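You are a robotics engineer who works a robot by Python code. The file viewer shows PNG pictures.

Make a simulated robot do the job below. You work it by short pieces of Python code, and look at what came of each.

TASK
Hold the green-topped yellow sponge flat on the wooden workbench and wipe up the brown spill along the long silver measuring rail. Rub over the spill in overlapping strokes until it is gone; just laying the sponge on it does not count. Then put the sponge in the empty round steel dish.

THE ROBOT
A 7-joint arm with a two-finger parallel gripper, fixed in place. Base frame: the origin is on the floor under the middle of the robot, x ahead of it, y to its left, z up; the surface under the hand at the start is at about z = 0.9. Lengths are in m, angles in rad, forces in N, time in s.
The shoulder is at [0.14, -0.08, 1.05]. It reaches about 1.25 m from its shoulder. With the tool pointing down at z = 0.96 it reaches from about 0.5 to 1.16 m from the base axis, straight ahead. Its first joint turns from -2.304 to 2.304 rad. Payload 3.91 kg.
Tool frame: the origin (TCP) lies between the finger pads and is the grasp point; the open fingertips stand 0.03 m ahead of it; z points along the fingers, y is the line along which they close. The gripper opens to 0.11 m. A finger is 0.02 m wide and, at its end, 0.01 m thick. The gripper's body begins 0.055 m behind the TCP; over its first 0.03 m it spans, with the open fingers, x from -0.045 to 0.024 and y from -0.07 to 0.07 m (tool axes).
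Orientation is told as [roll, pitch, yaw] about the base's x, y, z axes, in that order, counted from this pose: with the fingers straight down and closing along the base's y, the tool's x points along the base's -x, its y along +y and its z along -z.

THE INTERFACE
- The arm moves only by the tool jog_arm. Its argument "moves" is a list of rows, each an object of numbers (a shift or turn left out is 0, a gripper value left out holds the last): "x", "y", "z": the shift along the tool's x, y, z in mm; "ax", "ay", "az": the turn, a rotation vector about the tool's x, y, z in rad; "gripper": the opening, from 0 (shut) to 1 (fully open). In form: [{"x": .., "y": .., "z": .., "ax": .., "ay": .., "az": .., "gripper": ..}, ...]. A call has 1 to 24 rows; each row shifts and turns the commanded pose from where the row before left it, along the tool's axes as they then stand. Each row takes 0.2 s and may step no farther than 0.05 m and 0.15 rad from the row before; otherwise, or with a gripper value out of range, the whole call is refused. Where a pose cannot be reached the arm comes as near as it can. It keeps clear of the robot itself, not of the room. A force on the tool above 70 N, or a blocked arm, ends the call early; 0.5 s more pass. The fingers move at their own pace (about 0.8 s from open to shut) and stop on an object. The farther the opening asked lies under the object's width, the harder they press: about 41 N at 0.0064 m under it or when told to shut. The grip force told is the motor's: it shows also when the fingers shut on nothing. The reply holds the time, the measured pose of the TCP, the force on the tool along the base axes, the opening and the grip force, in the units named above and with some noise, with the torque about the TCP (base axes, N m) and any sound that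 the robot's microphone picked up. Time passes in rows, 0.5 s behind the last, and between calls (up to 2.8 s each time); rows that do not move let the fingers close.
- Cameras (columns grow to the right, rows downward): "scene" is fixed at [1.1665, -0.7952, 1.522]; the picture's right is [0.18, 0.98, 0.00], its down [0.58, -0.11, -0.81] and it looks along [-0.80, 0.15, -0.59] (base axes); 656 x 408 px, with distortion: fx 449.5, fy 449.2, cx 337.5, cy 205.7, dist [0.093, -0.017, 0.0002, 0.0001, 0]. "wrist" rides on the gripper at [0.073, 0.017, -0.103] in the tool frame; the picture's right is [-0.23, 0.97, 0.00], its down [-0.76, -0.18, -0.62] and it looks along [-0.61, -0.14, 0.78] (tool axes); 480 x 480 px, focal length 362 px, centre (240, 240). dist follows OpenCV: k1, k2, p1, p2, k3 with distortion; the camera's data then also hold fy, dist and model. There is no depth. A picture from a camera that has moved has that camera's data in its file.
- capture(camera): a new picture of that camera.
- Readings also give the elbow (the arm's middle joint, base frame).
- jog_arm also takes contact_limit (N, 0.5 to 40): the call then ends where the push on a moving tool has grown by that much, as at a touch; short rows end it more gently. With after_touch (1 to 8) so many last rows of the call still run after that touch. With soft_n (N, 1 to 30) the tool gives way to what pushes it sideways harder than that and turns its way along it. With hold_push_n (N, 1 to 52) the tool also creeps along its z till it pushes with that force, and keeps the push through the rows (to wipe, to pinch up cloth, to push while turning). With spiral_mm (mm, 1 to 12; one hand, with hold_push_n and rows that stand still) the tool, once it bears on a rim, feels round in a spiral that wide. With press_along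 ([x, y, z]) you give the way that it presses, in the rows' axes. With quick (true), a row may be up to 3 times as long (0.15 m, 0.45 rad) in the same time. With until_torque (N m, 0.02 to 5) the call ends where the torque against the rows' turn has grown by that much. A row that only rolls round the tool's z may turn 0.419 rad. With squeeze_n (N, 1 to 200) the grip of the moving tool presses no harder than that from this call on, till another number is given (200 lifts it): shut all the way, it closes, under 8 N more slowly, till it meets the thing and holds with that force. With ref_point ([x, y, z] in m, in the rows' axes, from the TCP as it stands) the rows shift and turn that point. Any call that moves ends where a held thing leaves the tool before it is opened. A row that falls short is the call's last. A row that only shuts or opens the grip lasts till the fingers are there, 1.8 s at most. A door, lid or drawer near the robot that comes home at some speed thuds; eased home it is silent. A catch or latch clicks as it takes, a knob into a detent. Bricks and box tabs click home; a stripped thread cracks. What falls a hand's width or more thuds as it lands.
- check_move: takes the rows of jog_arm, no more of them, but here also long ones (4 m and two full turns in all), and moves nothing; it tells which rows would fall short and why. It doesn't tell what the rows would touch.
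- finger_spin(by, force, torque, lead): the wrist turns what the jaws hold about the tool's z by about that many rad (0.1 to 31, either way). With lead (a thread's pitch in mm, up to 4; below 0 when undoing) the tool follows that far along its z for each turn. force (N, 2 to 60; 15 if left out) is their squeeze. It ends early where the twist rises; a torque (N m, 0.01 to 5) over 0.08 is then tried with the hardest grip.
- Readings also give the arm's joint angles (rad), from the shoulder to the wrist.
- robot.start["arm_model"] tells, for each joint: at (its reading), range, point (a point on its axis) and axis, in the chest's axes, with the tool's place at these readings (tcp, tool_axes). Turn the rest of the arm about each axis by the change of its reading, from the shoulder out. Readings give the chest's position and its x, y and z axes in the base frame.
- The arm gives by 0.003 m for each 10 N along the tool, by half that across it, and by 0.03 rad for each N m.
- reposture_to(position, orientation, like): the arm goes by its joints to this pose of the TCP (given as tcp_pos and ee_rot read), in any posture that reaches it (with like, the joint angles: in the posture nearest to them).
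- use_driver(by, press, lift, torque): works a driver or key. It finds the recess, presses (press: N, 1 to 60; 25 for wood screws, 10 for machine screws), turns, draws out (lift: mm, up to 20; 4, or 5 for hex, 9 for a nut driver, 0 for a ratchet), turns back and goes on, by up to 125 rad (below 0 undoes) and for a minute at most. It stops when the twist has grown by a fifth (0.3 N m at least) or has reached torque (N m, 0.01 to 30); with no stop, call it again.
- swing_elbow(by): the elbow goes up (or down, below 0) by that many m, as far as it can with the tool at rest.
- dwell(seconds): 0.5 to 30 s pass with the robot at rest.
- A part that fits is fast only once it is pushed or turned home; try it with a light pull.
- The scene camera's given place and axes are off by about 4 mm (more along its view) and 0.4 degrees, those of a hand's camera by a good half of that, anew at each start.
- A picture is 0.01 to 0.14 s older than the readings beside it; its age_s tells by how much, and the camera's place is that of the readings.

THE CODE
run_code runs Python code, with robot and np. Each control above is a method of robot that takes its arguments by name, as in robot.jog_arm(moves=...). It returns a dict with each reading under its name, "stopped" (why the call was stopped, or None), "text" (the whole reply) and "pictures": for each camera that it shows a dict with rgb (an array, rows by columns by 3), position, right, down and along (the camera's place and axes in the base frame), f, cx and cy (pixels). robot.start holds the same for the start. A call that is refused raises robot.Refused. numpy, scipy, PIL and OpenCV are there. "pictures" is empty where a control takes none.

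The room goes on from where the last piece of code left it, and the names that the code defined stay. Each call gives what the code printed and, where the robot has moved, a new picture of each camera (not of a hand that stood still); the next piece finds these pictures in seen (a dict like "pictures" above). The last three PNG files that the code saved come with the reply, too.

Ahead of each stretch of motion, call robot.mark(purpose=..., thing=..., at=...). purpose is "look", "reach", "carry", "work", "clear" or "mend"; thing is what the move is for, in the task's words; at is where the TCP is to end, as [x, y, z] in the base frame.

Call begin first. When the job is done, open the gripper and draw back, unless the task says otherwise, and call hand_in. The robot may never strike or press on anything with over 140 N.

Request:
begin()

```text
The code runs in /workdir/runs/start0.
clock: 0.0
tcp_pos: [0.1172, -0.716, 1.2081]
ee_rot: [0.001, 0.001, -0.001]
force: [-0.6, 0.8, 0.1]
moment: [-0.02, 0.03, -0.02]
opening: 0.1101
grip_force: 0.0
joint angles: [1.609, 0.216, 0.003, 1.758, 0.0, 1.168, -1.606]
elbow: [0.1318, -0.2387, 1.5653]
chest position: [0.1405, -0.0009, 1.0493]
chest axes: [[1.0, 0.0, 0.0], [0.0, 1.0, 0.0001], [0.0, -0.0001, 1.0]]
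at 0 s; pictures: scene, wrist
```

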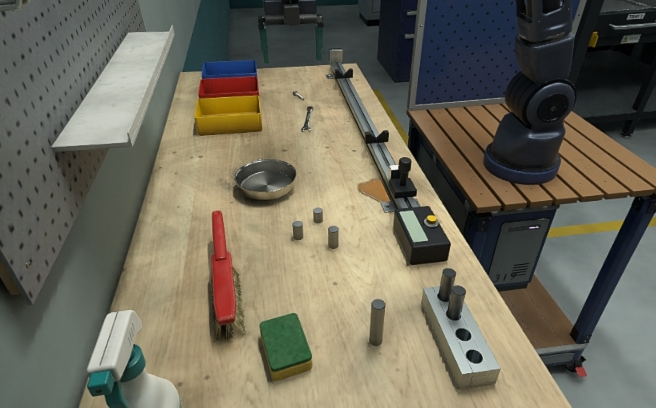

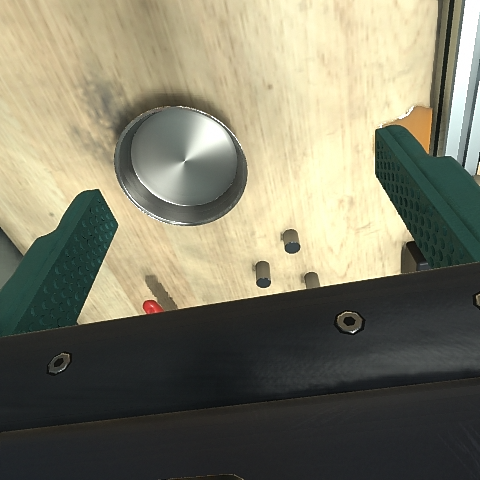

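```python
import cv2, json
from PIL import Image
s=robot.start
for k,v in s.items():
    if k!='pictures': print(k, v)
for c,p in s['pictures'].items():
    print(c,{k:(v if k!='rgb' else v.shape) for k,v in p.items()})
im=s['pictures']['scene']['rgb']
Image.fromarray(im).resize((1968,1224),Image.LANCZOS).save('scene_big.png')
Image.fromarray(im[130:280,320:470]).resize((1200,1200),Image.BICUBIC).save('spill.png')
Image.fromarray(s['pictures']['wrist']['rgb']).resize((1200,1200),Image.BICUBIC).save('wrist.png')
```

```text
stopped None
text clock: 0.0
tcp_pos: [0.1172, -0.716, 1.2081]
ee_rot: [0.001, 0.001, -0.001]
force: [-0.6, 0.8, 0.1]
moment: [-0.02, 0.03, -0.02]
opening: 0.1101
grip_force: 0.0
joint angles: [1.609, 0.216, 0.003, 1.758, 0.0, 1.168, -1.606]
elbow: [0.1318, -0.2387, 1.5653]
chest position: [0.1405, -0.0009, 1.0493]
chest axes: [[1.0, 0.0, 0.0], [0.0, 1.0, 0.0001], [0.0, -0.0001, 1.0]]
clock 0.0
tcp_pos [0.1172, -0.716, 1.2081]
ee_rot [0.001, 0.001, -0.001]
force [-0.6, 0.8, 0.1]
moment [-0.02, 0.03, -0.02]
opening 0.1101
grip_force 0.0
joint angles [1.609, 0.216, 0.003, 1.758, 0.0, 1.168, -1.606]
elbow [0.1318, -0.2387, 1.5653]
chest position [0.1405, -0.0009, 1.0493]
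chest axes [[1.0, 0.0, 0.0], [0.0, 1.0, 0.0001], [0.0, -0.0001, 1.0]]
arm_model {'at': [1.60867, 0.21694, 0.00279, 1.75737, -0.0007, 1.16693, -1.6057], 'range': [[-2.25147, 2.25147], [-1.46608, 2.05949], [-2.56563, 2.56563], [0.03491, 2.56563], [-2.86234, 2.86234], [-2.00713, 2.00713], [-3.00197, 3.00197]], 'point': [[0.0, -0.0799, -0.1698], [0.0, -0.0799, 0.0002], [-0.0013, -0.1148, 0.1586], [-0.006, -0.2397, 0.5187], [-0.0117, -0.404, 0.497], [-0.0226, -0.716, 0.3637], [-0.0226, -0.716, 0.2937]], 'axis': [[0.0, -0.0001, -1.0], [0.9993, -0.0379, 0.0], [-0.0082, -0.2151, 0.9766], [0.9994, -0.0352, 0.0006], [-0.0321, -0.9191, -0.3926], [0.9994, -0.0349, -0.0001], [-0.0001, -0.0004, -1.0]], 'slides': [False, False, False, False, False, False, False], 'tcp': [-0.0227, -0.7161, 0.1587], 'tool_axes': [[-1.0, 0.0, 0.0001], [0.0, 1.0, -0.0004], [-0.0001, -0.0004, -1.0]]}
scene {'position': array([ 1.1665, -0.7952,  1.522 ]), 'right': array([0.1793, 0.9838, 0.    ]), 'down': array([ 0.5778, -0.1053, -0.8093]), 'along': array([-0.7962,  0.1451, -0.5873]), 'f': 449.5, 'cx': 337.5, 'cy': 205.7, 'fy': 449.2, 'dist': array([ 0.093 , -0.017 ,  0.0002,  0.0001,  0.    ]), 'model': 'radial', 'age_s': 0.057, 'rgb': (408, 656, 3)}
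wrist {'position': array([ 0.0444, -0.7008,  1.3104]), 'right': array([2.285e-01, 9.735e-01, 8.000e-04]), 'down': array([ 0.7605, -0.179 ,  0.6242]), 'along': array([ 0.6078, -0.142 , -0.7813]), 'f': 362.1, 'cx': 240.0, 'cy': 240.0, 'age_s': 0.025, 'rgb': (480, 480, 3)}
at 0 s; pictures: scene_big.png, spill.png, wrist.png
```

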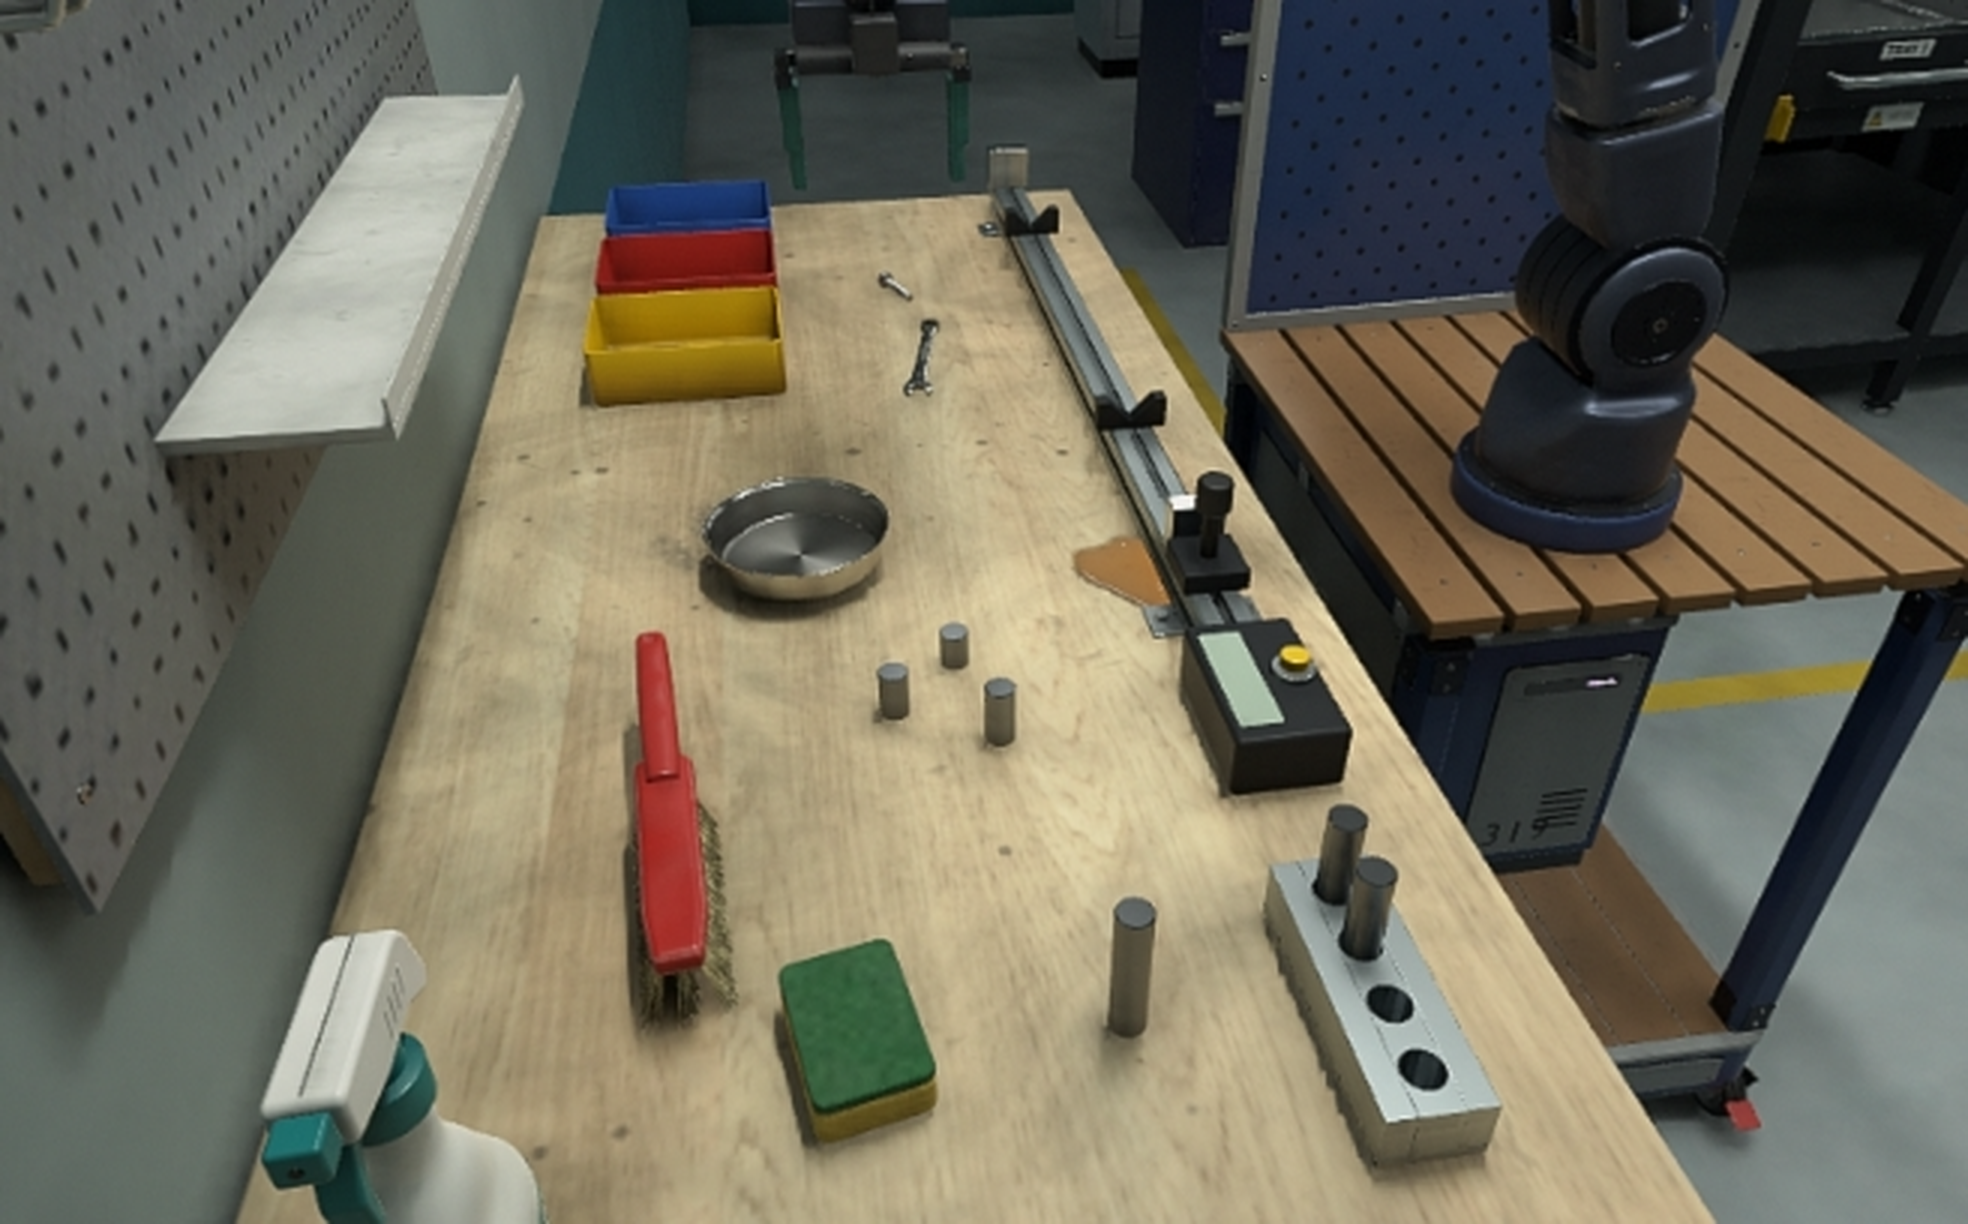

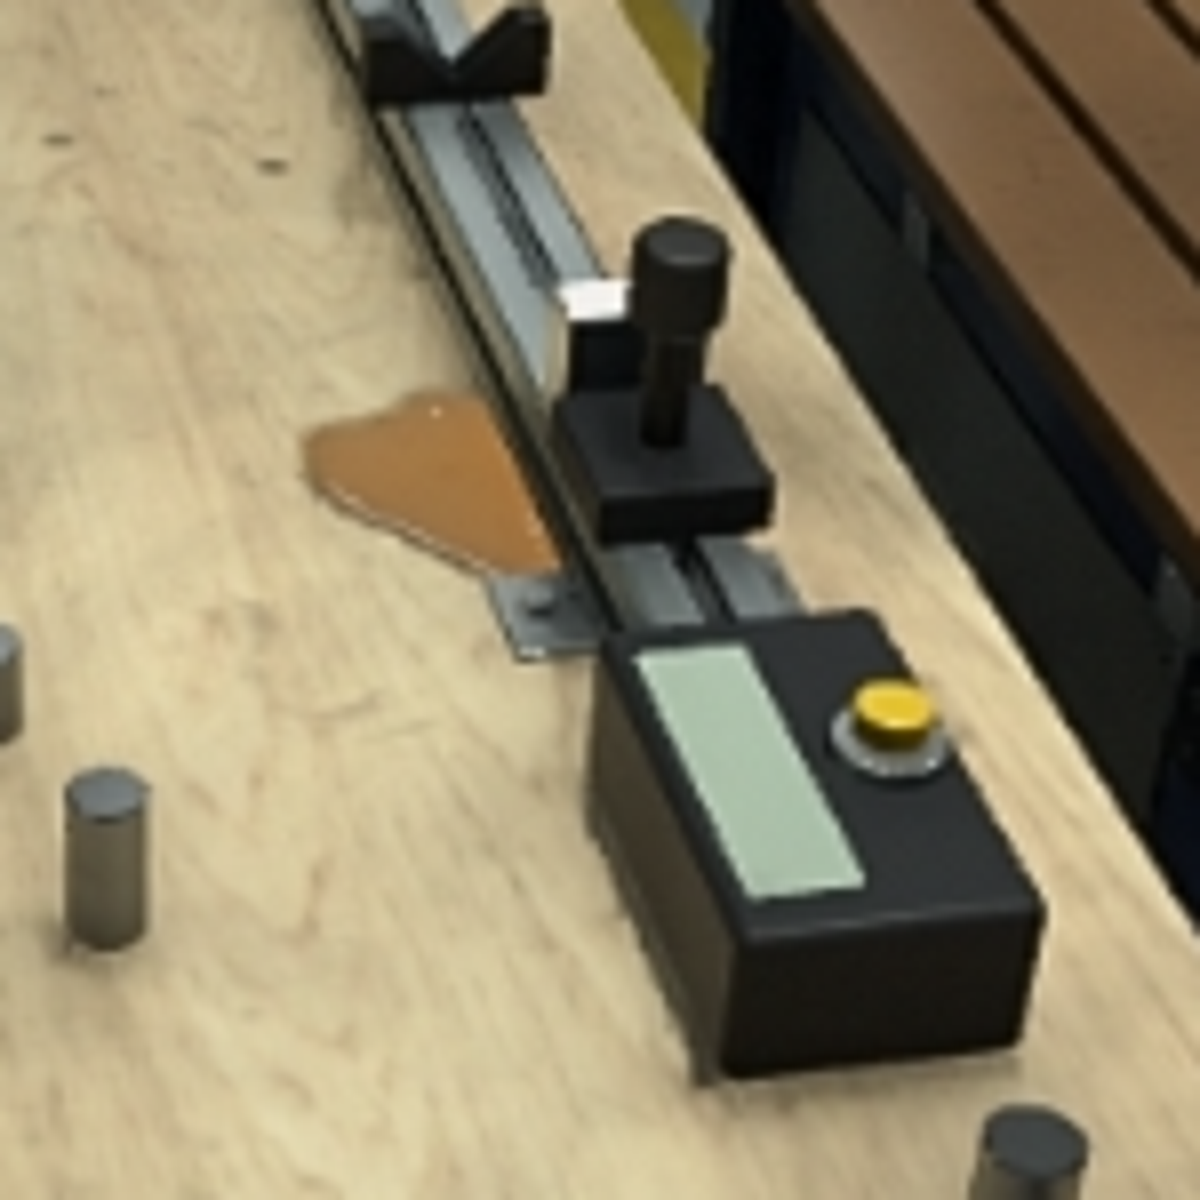

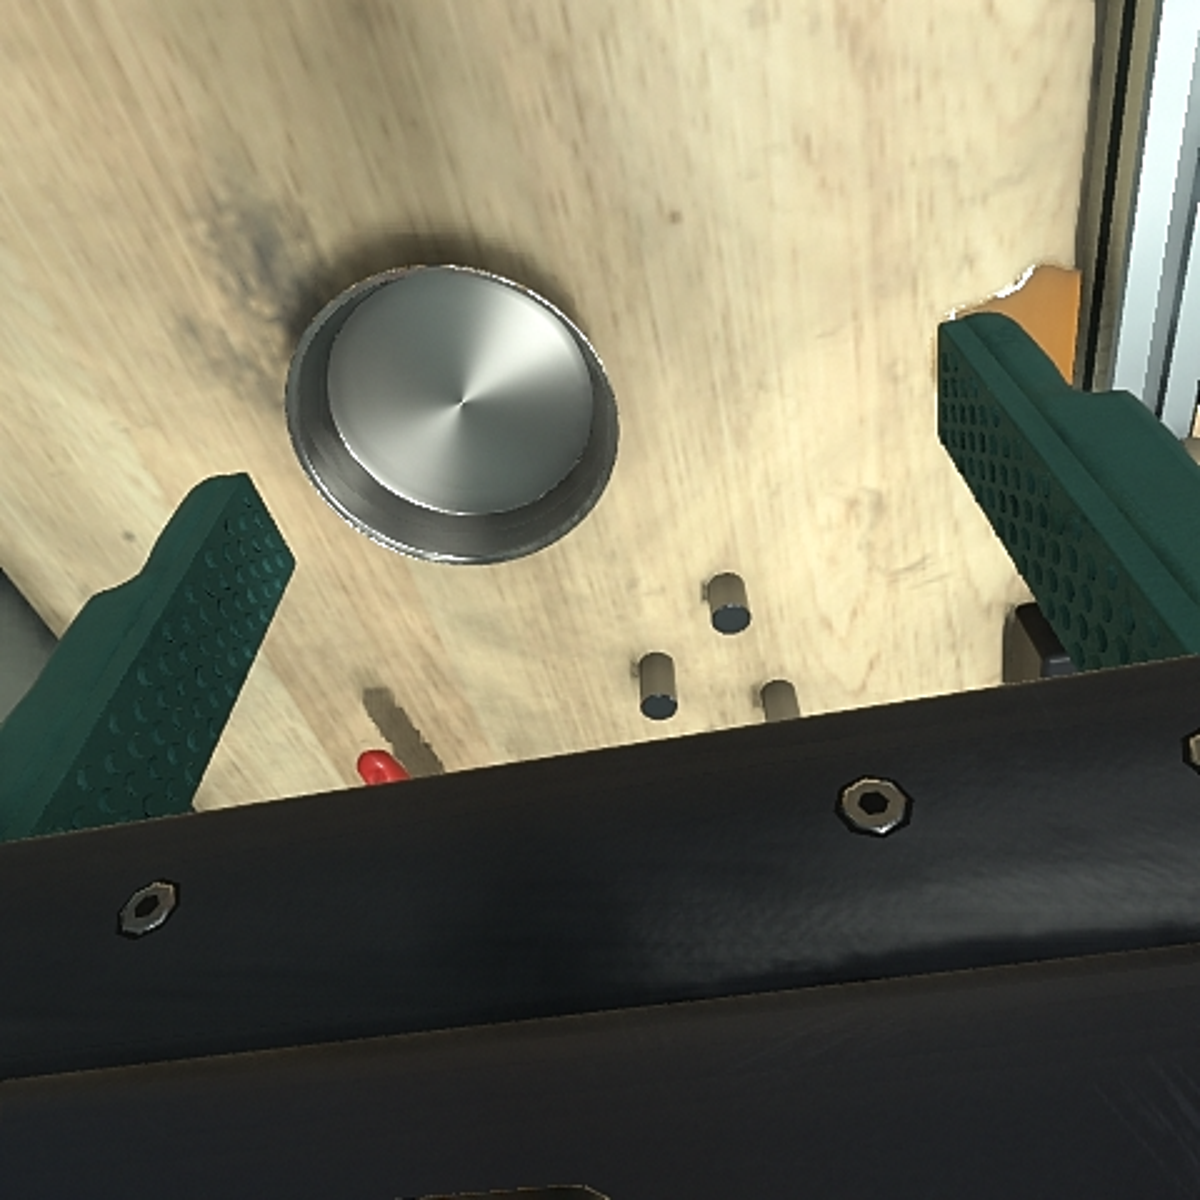

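```python
def ray(p,u,v):
    if 'dist' in p and p['dist'] is not None:
        K=np.array([[p['f'],0,p['cx']],[0,p.get('fy',p['f']),p['cy']],[0,0,1.]])
        x,y=cv2.undistortPoints(np.array([[[u,v]]],float),K,np.array(p['dist'],float))[0,0]
    else:
        x,y=(u-p['cx'])/p['f'],(v-p['cy'])/p['f']
    d=np.array(p['along'])+x*np.array(p['right'])+y*np.array(p['down'])
    return np.array(p['position']),d/np.linalg.norm(d)
def onz(p,u,v,z):
    o,d=ray(p,u,v); return o+d*(z-o[2])/d[2]
def proj(p,P):
    P=np.atleast_2d(P)-np.array(p['position'])
    x=P@np.array(p['right']);y=P@np.array(p['down']);z=P@np.array(p['along'])
    x=x/z;y=y/z
    if 'dist' in p and p['dist'] is not None:
        k1,k2,p1,p2,k3=p['dist'];r2=x*x+y*y
        f=1+k1*r2+k2*r2**2+k3*r2**3
        x,y=x*f+2*p1*x*y+p2*(r2+2*x*x),y*f+p1*(r2+2*y*y)+2*p2*x*y
    return np.stack([p['cx']+p['f']*x,p['cy']+p.get('fy',p['f'])*y],-1)
def tri(obs):
    A=np.zeros((3,3));b=np.zeros(3);rs=[]
    for p,u,v in obs:
        o,d=ray(p,u,v);M=np.eye(3)-np.outer(d,d);A+=M;b+=M@o;rs.append((o,M))
    X=np.linalg.solve(A,b)
    return X,[round(float(np.linalg.norm(M@(X-o))),4) for o,M in rs]
def topview(p,x0,x1,y0,y1,z,res=0.0005,grid=0.02,name=None,img=None):
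    # columns: +y to the right, rows: +x downward (like the scene camera)
    ys=np.arange(y0,y1,res);xs=np.arange(x0,x1,res)
    Y,X=np.meshgrid(ys,xs)
    uv=proj(p,np.stack([X.ravel(),Y.ravel(),np.full(X.size,z)],1)).reshape(*X.shape,2).astype(np.float32)
    out=cv2.remap(p['rgb'] if img is None else img,uv[...,0],uv[...,1],cv2.INTER_CUBIC)
    out=np.ascontiguousarray(out)
    if grid:
        ov=out.copy()
        for gx in np.arange(np.ceil(x0/grid)*grid,x1,grid):
            r=int(round((gx-x0)/res));cv2.line(ov,(0,r),(out.shape[1],r),(0,0,255),1)
        for gy in np.arange(np.ceil(y0/grid)*grid,y1,grid):
            c=int(round((gy-y0)/res));cv2.line(ov,(c,0),(c,out.shape[0]),(0,0,255),1)
        out=cv2.addWeighted(ov,0.3,out,0.7,0)
        for gx in np.arange(np.ceil(x0/grid)*grid,x1,grid):
            r=int(round((gx-x0)/res));cv2.putText(out,'%.2f'%gx,(0,r-2),0,0.45,(255,0,0),1)
        for gy in np.arange(np.ceil(y0/grid)*grid,y1,grid):
            c=int(round((gy-y0)/res));cv2.putText(out,'%.2f'%gy,(c+1,12),0,0.4,(255,0,0),1)
    if name: Image.fromarray(out).save(name)
    return out
def crop(img,u0,u1,v0,v1,sc,name,step=10):
    c=cv2.resize(img[v0:v1,u0:u1],None,fx=sc,fy=sc,interpolation=cv2.INTER_CUBIC)
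    c=np.ascontiguousarray(c)
    for u in range((u0//step+1)*step,u1,step):
        x=int((u-u0+0.5)*sc);cv2.line(c,(x,0),(x,8),(255,0,0),1);cv2.putText(c,str(u),(x-12,20),0,0.4,(255,0,0),1)
    for v in range((v0//step+1)*step,v1,step):
        y=int((v-v0+0.5)*sc);cv2.line(c,(0,y),(8,y),(255,0,0),1);cv2.putText(c,str(v),(10,y+4),0,0.4,(255,0,0),1)
    Image.fromarray(c).save(name);return c
def avg(cam,n=6):
    ps=[robot.capture(camera=cam)['pictures'][cam] for _ in range(n)]
    p=dict(ps[-1]);p['rgb']=np.mean([q['rgb'].astype(float) for q in ps],0).round().astype(np.uint8)
    for k in('position','right','down','along'): p[k]=np.mean([q[k] for q in ps],0)
    return p
S0=avg('scene',4);W0=avg('wrist',2)
print(robot.capture(camera='scene')['text'])
f3=lambda a:((a[0]+.5)/3-.5,(a[1]+.5)/3-.5)
f25=lambda a:((a[0]+.5)/2.5-.5,(a[1]+.5)/2.5-.5)
for n,a,b in [('dishc',(802,556),(463,402)),('peg1top',(954,632),(731,618)),('peg2top',(893,672),(659,705)),('knot',(853,452),(675,217)),('knot2',(527,519),(128,537))]:
    print(n,tri([(S0,*f3(a)),(W0,*f25(b))]))
topview(S0,0.1,0.95,-1.05,-0.35,0.9,res=0.0007,grid=0.05,name='top.png')
crop(S0['rgb'],245,330,300,390,12,'sponge.png')
```

```text
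taken
dishc (array([ 0.2207342 , -0.80447959,  0.91197808]), [0.005, 0.005])
peg1top (array([ 0.37060889, -0.69918545,  0.9280346 ]), [0.0043, 0.0043])
peg2top (array([ 0.41949134, -0.74927538,  0.93593751]), [0.0043, 0.0043])
knot (array([ 0.14489909, -0.72197395,  0.96124433]), [0.0258, 0.0258])
knot2 (array([ 0.22960515, -0.98853726,  0.96315056]), [0.0156, 0.0156])
at 0 s; pictures: top.png, sponge.png
```

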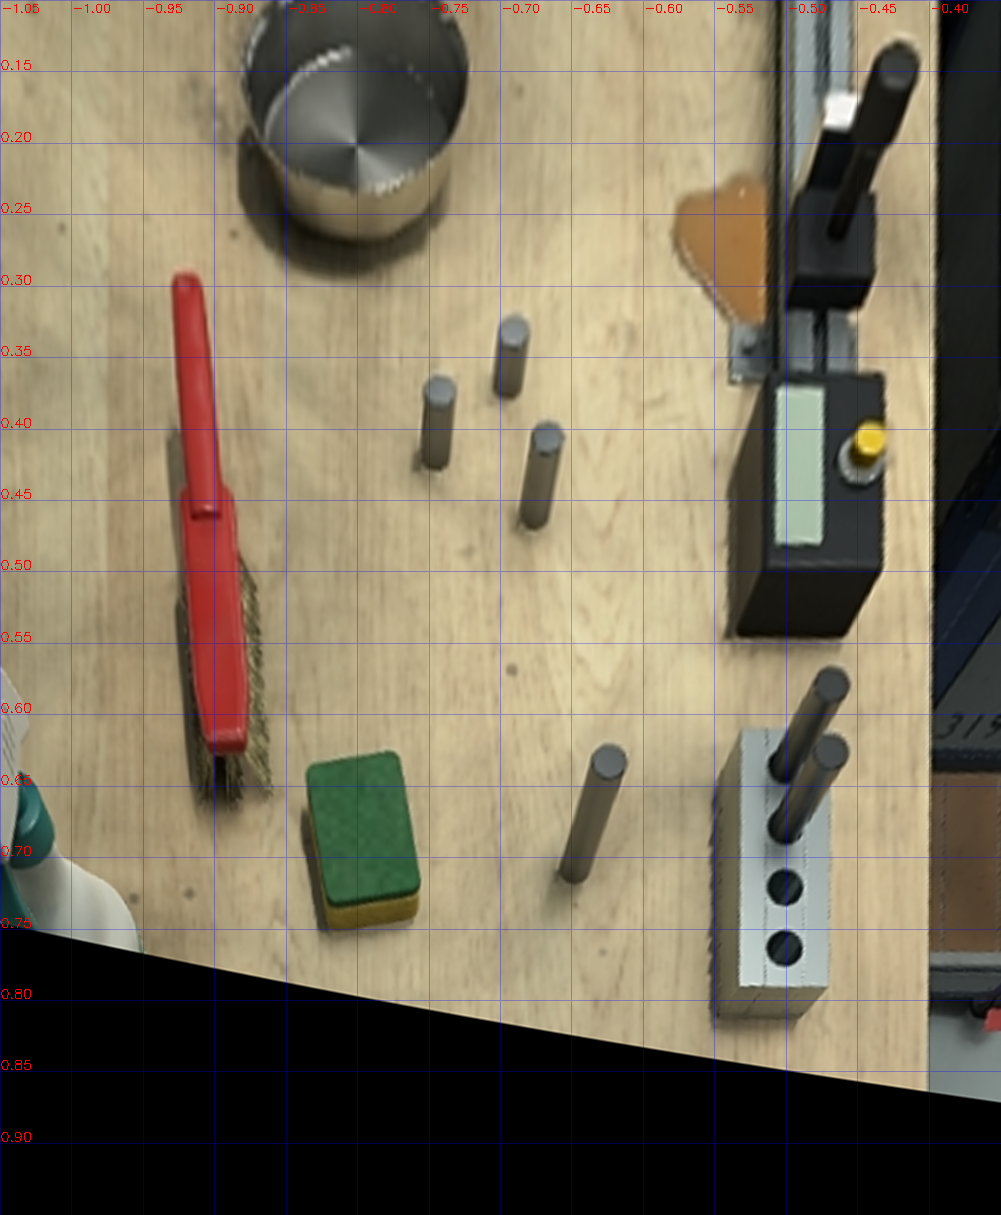

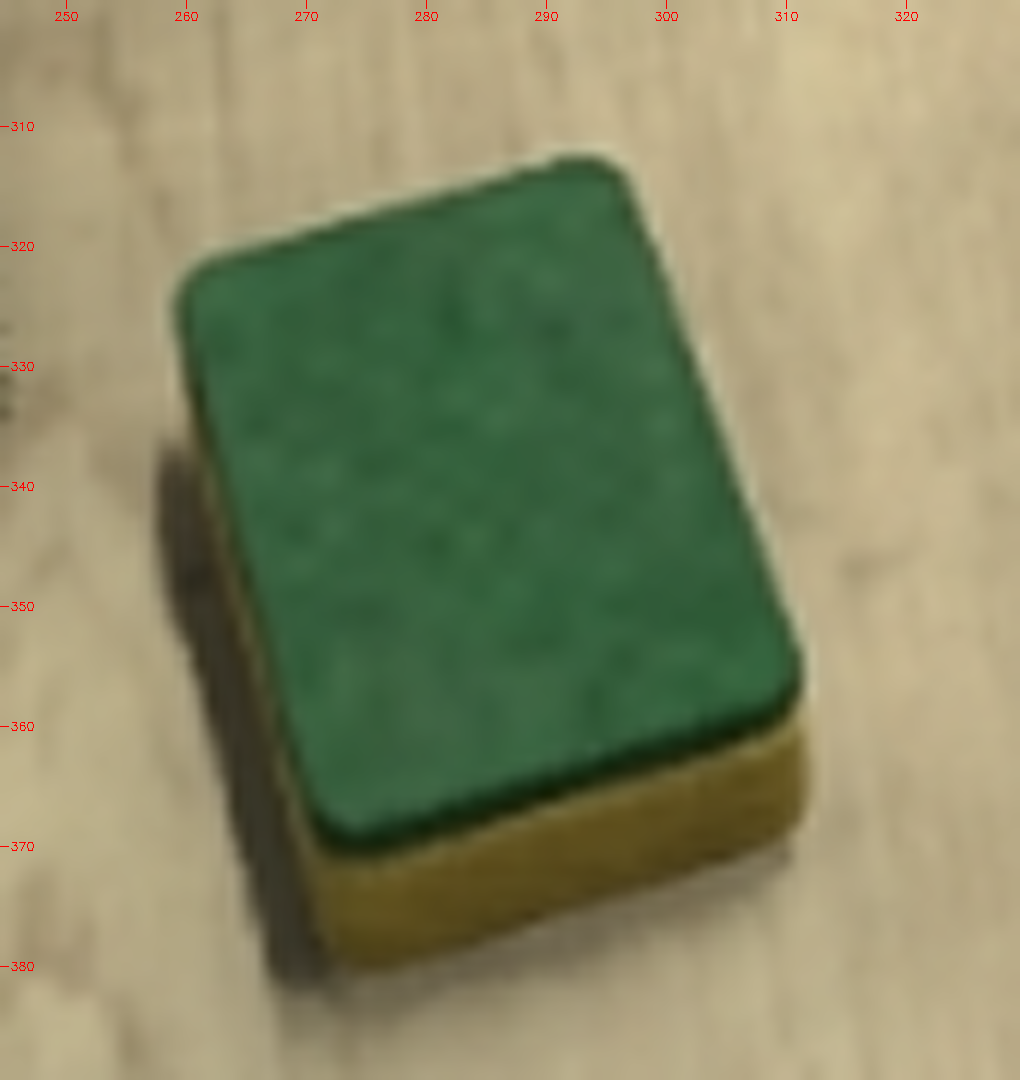

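```python
a=topview(W0,0.1,0.55,-0.95,-0.40,0.9,res=0.0005,grid=0.05,name='topw.png')
b=topview(S0,0.1,0.55,-0.95,-0.40,0.9,res=0.0005,grid=0.05,name='tops.png')
for z in (0.925,0.93,0.935):
    c=[onz(S0,u,v,z) for u,v in [(258.3,322),(295.5,311.3),(312.5,357.5),(271.5,370)]]
    print(z,np.round(c,4),np.mean(c,0),[round(np.linalg.norm(c[i]-c[(i+1)%4]),4) for i in range(4)])
    print([np.degrees(np.arctan2(*(c[(i+1)%4]-c[i])[[1,0]])) for i in range(4)])
print(onz(S0,292,375.7,0.9),[onz(S0,291,363.6,z) for z in (0.925,0.93,0.935)])
# fingertips in scene
tcp=np.array(s['tcp_pos'])
print(proj(S0,[tcp+[0,-0.06,-0.03],tcp+[0,0.06,-0.03]]))
crop(S0['rgb'],245,340,0,75,12,'grip.png')
```

```text
0.925 [[ 0.6564 -0.8356  0.925 ]
 [ 0.6453 -0.7728  0.925 ]
 [ 0.74   -0.7564  0.925 ]
 [ 0.7498 -0.8192  0.925 ]] [ 0.69788398 -0.79600781  0.925     ] [np.float64(0.0637), np.float64(0.0961), np.float64(0.0636), np.float64(0.0948)]
[np.float64(100.02509263223014), np.float64(9.830555180039129), np.float64(-81.15376901981662), np.float64(-170.07915664628365)]
0.93 [[ 0.6607 -0.8352  0.93  ]
 [ 0.6497 -0.773   0.93  ]
 [ 0.7436 -0.7567  0.93  ]
 [ 0.7533 -0.819   0.93  ]] [ 0.70180873 -0.79600105  0.93      ] [np.float64(0.0632), np.float64(0.0953), np.float64(0.063), np.float64(0.094)]
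[np.float64(100.02509263223024), np.float64(9.830555180039147), np.float64(-81.15376901981655), np.float64(-170.07915664628365)]
0.935 [[ 0.665  -0.8349  0.935 ]
 [ 0.654  -0.7732  0.935 ]
 [ 0.7472 -0.7571  0.935 ]
 [ 0.7568 -0.8188  0.935 ]] [ 0.70573349 -0.79599428  0.935     ] [np.float64(0.0626), np.float64(0.0945), np.float64(0.0625), np.float64(0.0932)]
[np.float64(100.02509263223024), np.float64(9.830555180039164), np.float64(-81.15376901981669), np.float64(-170.07915664628365)]
[ 0.74802766 -0.78993394  0.9       ] [array([ 0.74448509, -0.78973371,  0.925     ]), array([ 0.74801955, -0.78977949,  0.93      ]), array([ 0.75155401, -0.78982528,  0.935     ])]
[[263.53569798  61.5877779 ]
 [315.5368361   58.78459354]]
at 0 s; pictures: topw.png, tops.png, grip.png
```

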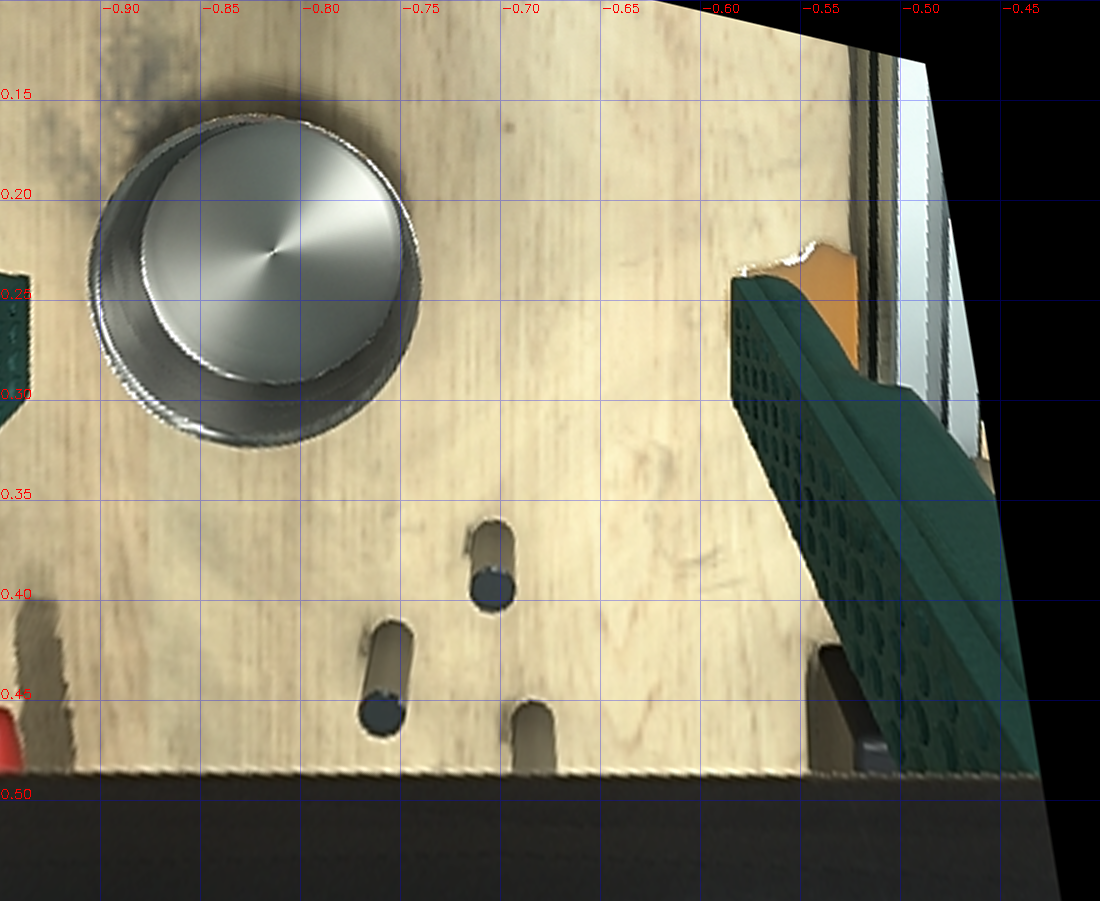

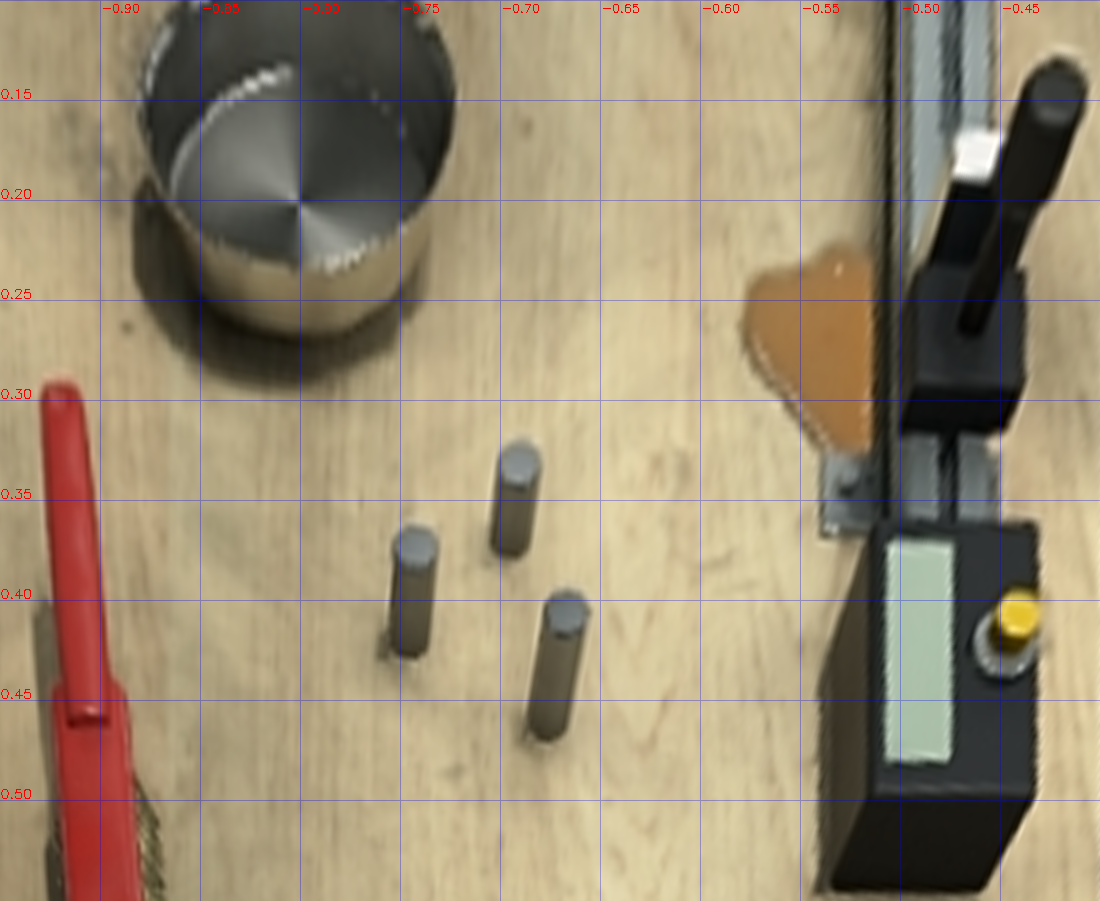

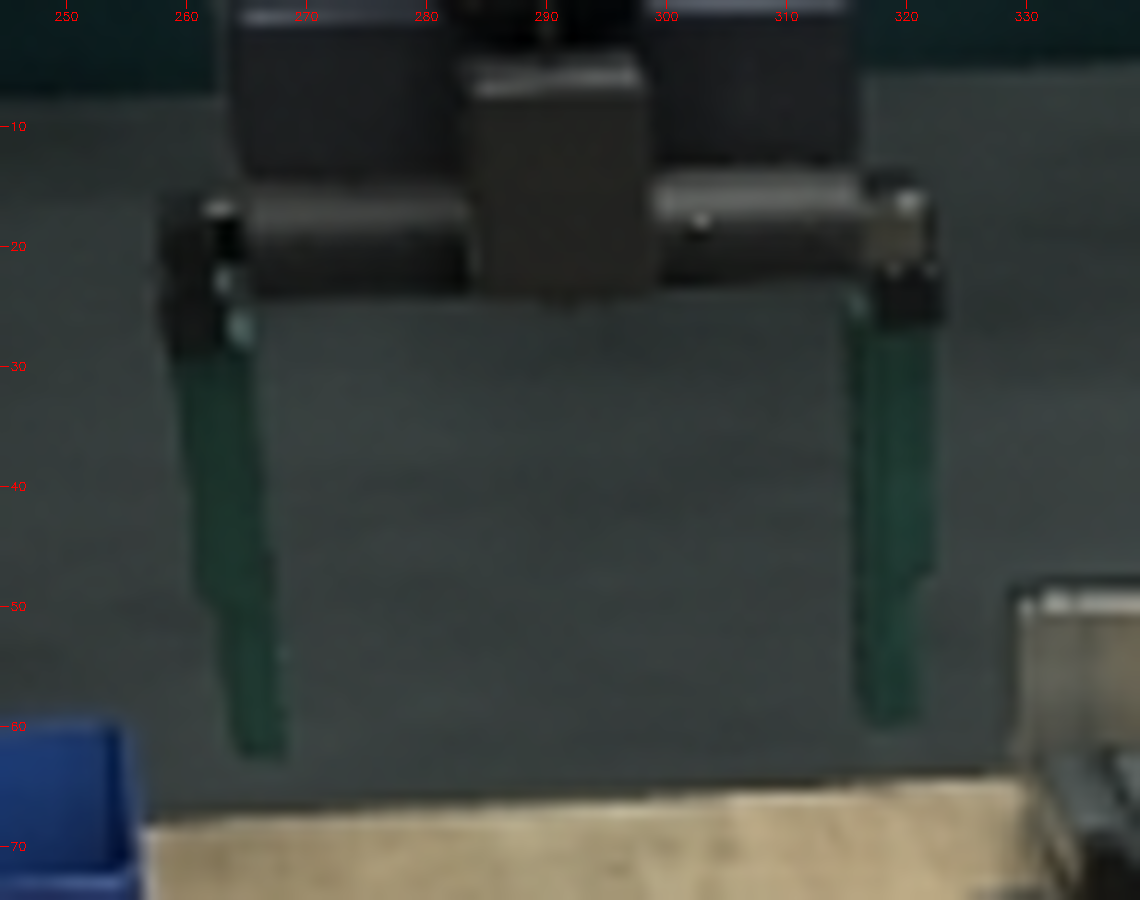

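```python
from scipy.spatial.transform import Rotation as Rot, Slerp
R0=np.diag([-1.,1,-1])
def Rof(rpy): return Rot.from_euler('xyz',rpy).as_matrix()@R0
def Ryaw(y): return Rof([0,0,y])
def rows_from(p0,Ra,poses,grips=None):
    rows=[];p=np.array(p0,float);R=Ra
    for i,(q,Q) in enumerate(poses):
        d=R.T@(np.array(q)-p)*1000;a=Rot.from_matrix(R.T@Q).as_rotvec()
        r=dict(x=float(d[0]),y=float(d[1]),z=float(d[2]),ax=float(a[0]),ay=float(a[1]),az=float(a[2]))
        if grips is not None and grips[i] is not None: r['gripper']=float(grips[i])
        rows.append(r);p=np.array(q,float);R=Q
    return rows
def bez(ctrl,n=400):
    ctrl=np.array(ctrl,float);t=np.linspace(0,1,n)[:,None]
    from math import comb
    k=len(ctrl)-1
    return sum(comb(k,i)*t**i*(1-t)**(k-i)*ctrl[i] for i in range(k+1))
def prof(n,ramp=3):
    w=np.array([min(1,(i+.7)/ramp,(n-i-.3)/ramp) for i in range(n)]);return np.cumsum(w)/w.sum()
def along(curve,fr):
    L=np.r_[0,np.cumsum(np.linalg.norm(np.diff(curve,axis=0),axis=1))]
    return np.stack([np.interp(fr*L[-1],L,curve[:,k]) for k in range(3)],1)
Rs=Rof(s['ee_rot']);ps=np.array(s['tcp_pos'])
camT={k:Rs.T@W0[k] for k in('right','down','along')};camP=Rs.T@(W0['position']-ps)
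def wcam(p,R):
    d={k:R@v for k,v in camT.items()};d.update(position=np.array(p)+R@camP,f=362.1,cx=240,cy=240);return d
pts=[[0.222,-0.52,0.9],[0.265,-0.585,0.9],[0.33,-0.52,0.9],[0.37,-0.52,0.9],[0.34,-0.5,1.02]]
for p in ([0.17,-0.716,1.205],[0.22,-0.716,1.2],[0.25,-0.716,1.2],[0.28,-0.72,1.195],[0.26,-0.69,1.2]):
    print(p,proj(wcam(p,Ryaw(0.08)),pts).round().tolist())
sp=np.array([0.701,-0.801,0.93])
for z in (1.0,1.03,1.06):
    print(z,proj(wcam([0.701,-0.801,z],Ryaw(0.17)),[sp+[a,b,0] for a in(-.047,.047) for b in (-.03,.03)]).round().tolist())
poses=[([0.701,-0.801,1.03],Ryaw(0.171)),([0.701,-0.801,0.938],Ryaw(0.171)),([0.68,-0.79,1.05],Ryaw(0.171)),([0.25,-0.6,1.03],Ryaw(1.57)),([0.18,-0.6,0.938],Ryaw(1.57)),([0.3,-0.568,0.938],Ryaw(1.57)),([0.17,-0.568,0.938],Ryaw(1.57)),([0.222,-0.808,1.0],Ryaw(1.57))]
print(robot.check_move(moves=rows_from(ps,Rs,poses))['text'])
```

```text
[0.17, -0.716, 1.205] [[435.0, 69.0], [368.0, 118.0], [418.0, 162.0], [414.0, 190.0], [485.0, 224.0]]
[0.22, -0.716, 1.2] [[446.0, 14.0], [373.0, 73.0], [427.0, 124.0], [421.0, 156.0], [503.0, 183.0]]
[0.25, -0.716, 1.2] [[453.0, -25.0], [375.0, 41.0], [432.0, 97.0], [426.0, 133.0], [514.0, 151.0]]
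[0.28, -0.72, 1.195] [[469.0, -69.0], [384.0, 5.0], [443.0, 68.0], [436.0, 108.0], [536.0, 118.0]]
[0.26, -0.69, 1.2] [[425.0, -33.0], [349.0, 34.0], [408.0, 92.0], [403.0, 128.0], [484.0, 145.0]]
1.0 [[167.0, 39.0], [310.0, 29.0], [197.0, 220.0], [300.0, 215.0]]
1.03 [[176.0, 27.0], [300.0, 19.0], [201.0, 193.0], [294.0, 189.0]]
1.06 [[184.0, 18.0], [293.0, 11.0], [204.0, 171.0], [289.0, 167.0]]
every row is in reach
at 0 s; pictures: scene, wrist
```

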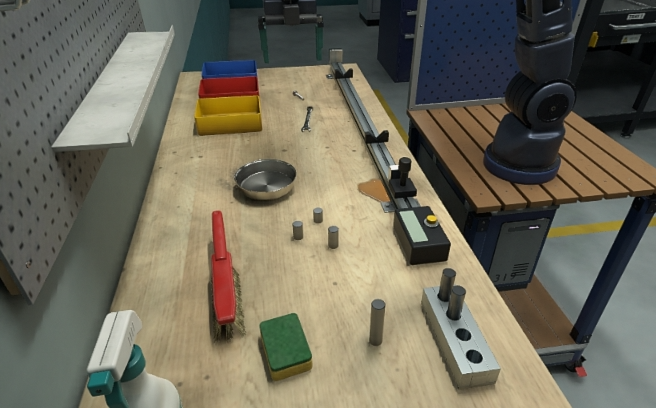

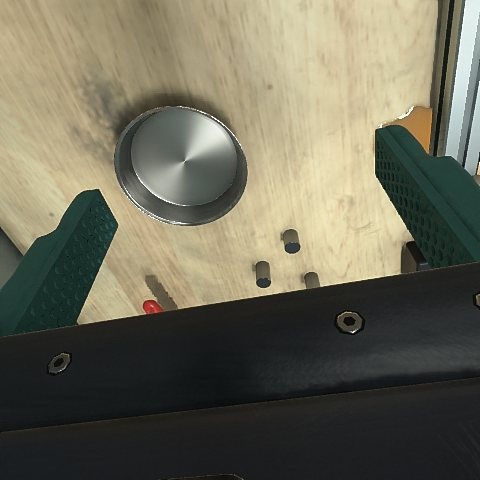

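```python
cur=dict(p=ps.copy(),R=Ryaw(0))
last=s
def show(r):
    print({k:r[k] for k in('stopped','clock','tcp_pos','ee_rot','force','moment','opening','grip_force','joint angles')})
def go(poses,grips=None,**kw):
    global last
    r=robot.jog_arm(moves=rows_from(cur['p'],cur['R'],poses,grips),**kw)
    cur['p']=np.array(poses[-1][0],float);cur['R']=poses[-1][1];last=r
    print(r['text']);return r
def path(ctrl,y0,y1,n,ramp=3):
    fr=prof(n,ramp);P=along(bez(ctrl),fr)
    return [(P[i],Ryaw(y0+(y1-y0)*fr[i])) for i in range(n)]
robot.mark(purpose='reach',thing='green-topped yellow sponge',at=[0.701,-0.801,0.938])
r=go(path([ps,[0.262,-0.72,1.195]],0,0.09,5,2))
W1=avg('wrist',3)
topview(W1,0.18,0.48,-0.66,-0.42,0.9,res=0.00025,grid=0.02,name='topw.png')
crop(W1['rgb'],350,480,0,150,8,'w.png')
```

```text
clock: 1.6
tcp_pos: [0.2613, -0.7191, 1.1946]
ee_rot: [-0.001, 0.004, 0.09]
force: [-0.4, 0.2, 0.8]
moment: [0.01, 0.02, 0.05]
opening: 0.1101
grip_force: 0.0
joint angles: [1.436, 0.25, 0.066, 1.74, -0.023, 1.152, -1.456]
elbow: [0.1677, -0.2557, 1.5626]
joints allow a turn about the tool's z of: [5.411, -1.571]
chest position: [0.1405, -0.0009, 1.0493]
chest axes: [[1.0, 0.0, 0.0], [0.0, 1.0, 0.0001], [0.0, -0.0001, 1.0]]
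at 2 s; pictures: scene, wrist, topw.png, w.png
```

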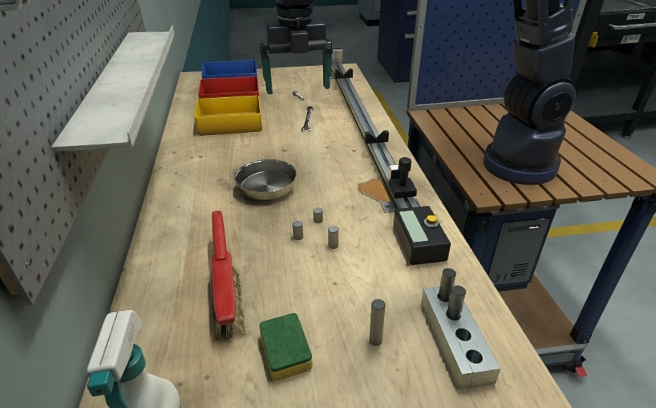

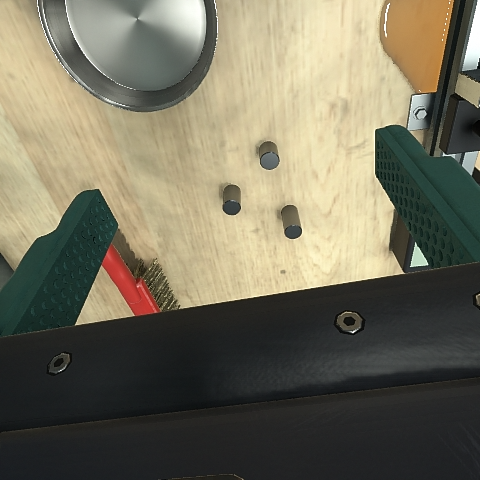

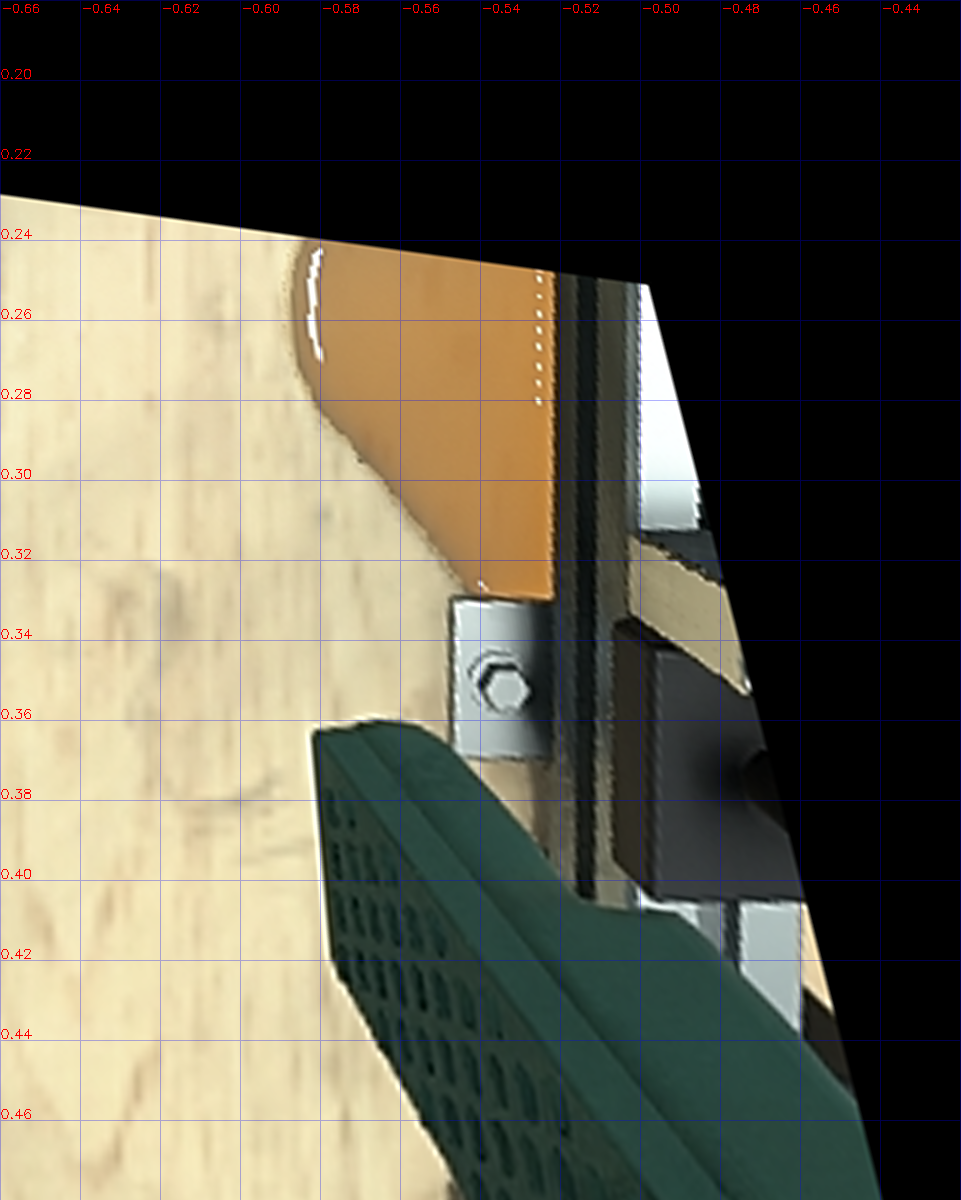

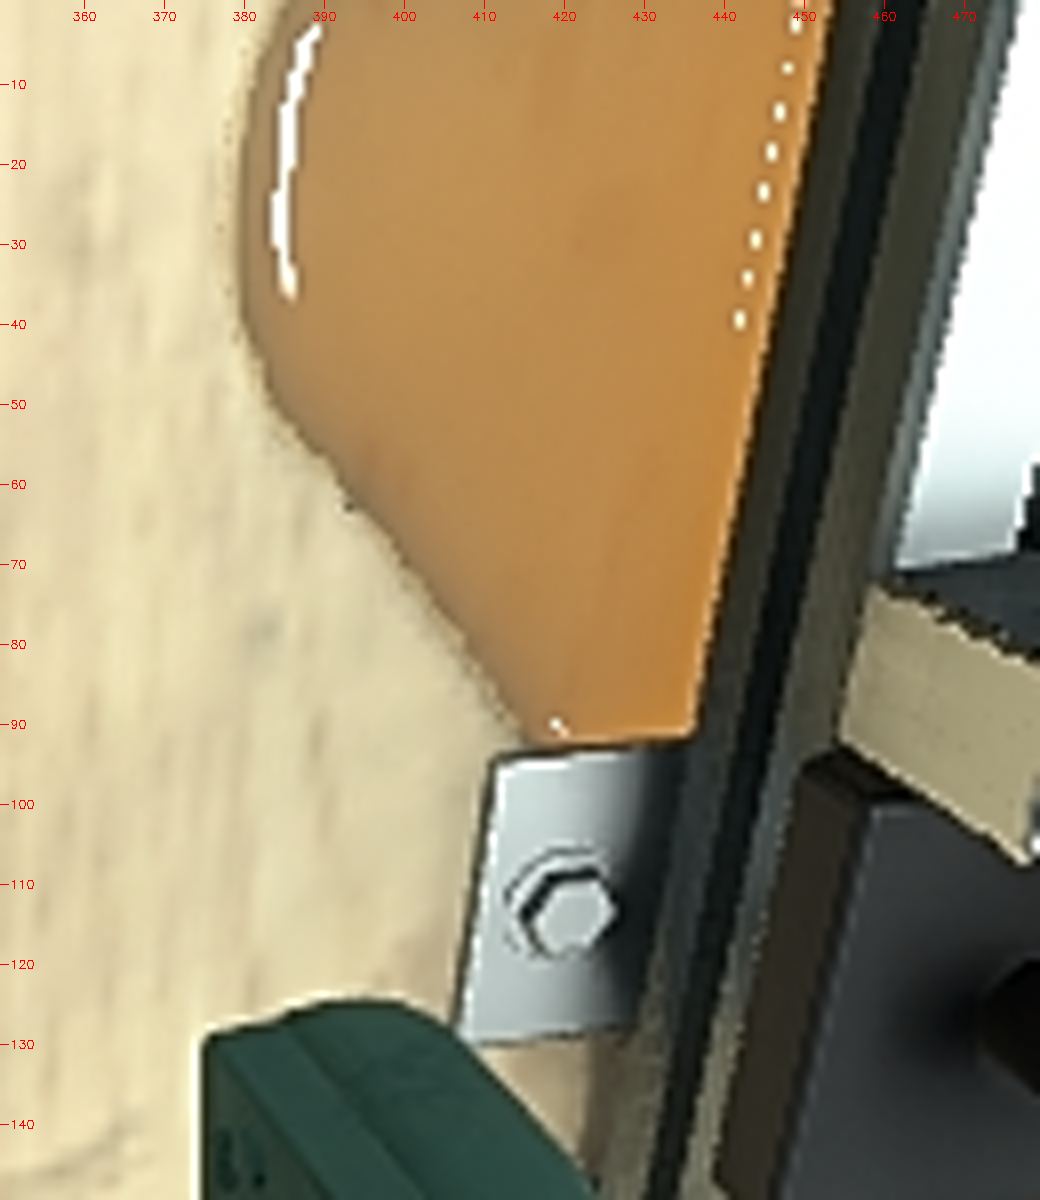

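```python
P=path([cur['p'],[0.52,-0.77,1.16],[0.695,-0.801,1.11],[0.701,-0.801,1.005]],0.09,0.171,14,3)
r=go(P,grips=[0.85]*len(P))
W2=avg('wrist',3);S2=avg('scene',3)
topview(W2,0.63,0.78,-0.88,-0.72,0.93,res=0.0002,grid=0.01,name='topw.png')
crop(S2['rgb'],220,350,250,395,8,'s.png')
```

```text
clock: 4.9
tcp_pos: [0.7002, -0.8016, 1.002]
ee_rot: [0.002, -0.003, 0.165]
force: [0.1, 0.3, -0.8]
moment: [0.01, 0.0, -0.01]
opening: 0.094
grip_force: 0.1
joint angles: [0.993, 0.864, 0.161, 1.127, -0.131, 1.159, -1.002]
elbow: [0.3865, -0.4429, 1.3653]
joints allow a turn about the tool's z of: [4.538, -2.269]
chest position: [0.1406, -0.0009, 1.0493]
chest axes: [[1.0, 0.0, -0.0001], [0.0, 1.0, 0.0001], [0.0001, -0.0001, 1.0]]
at 5 s; pictures: scene, wrist, topw.png, s.png
```

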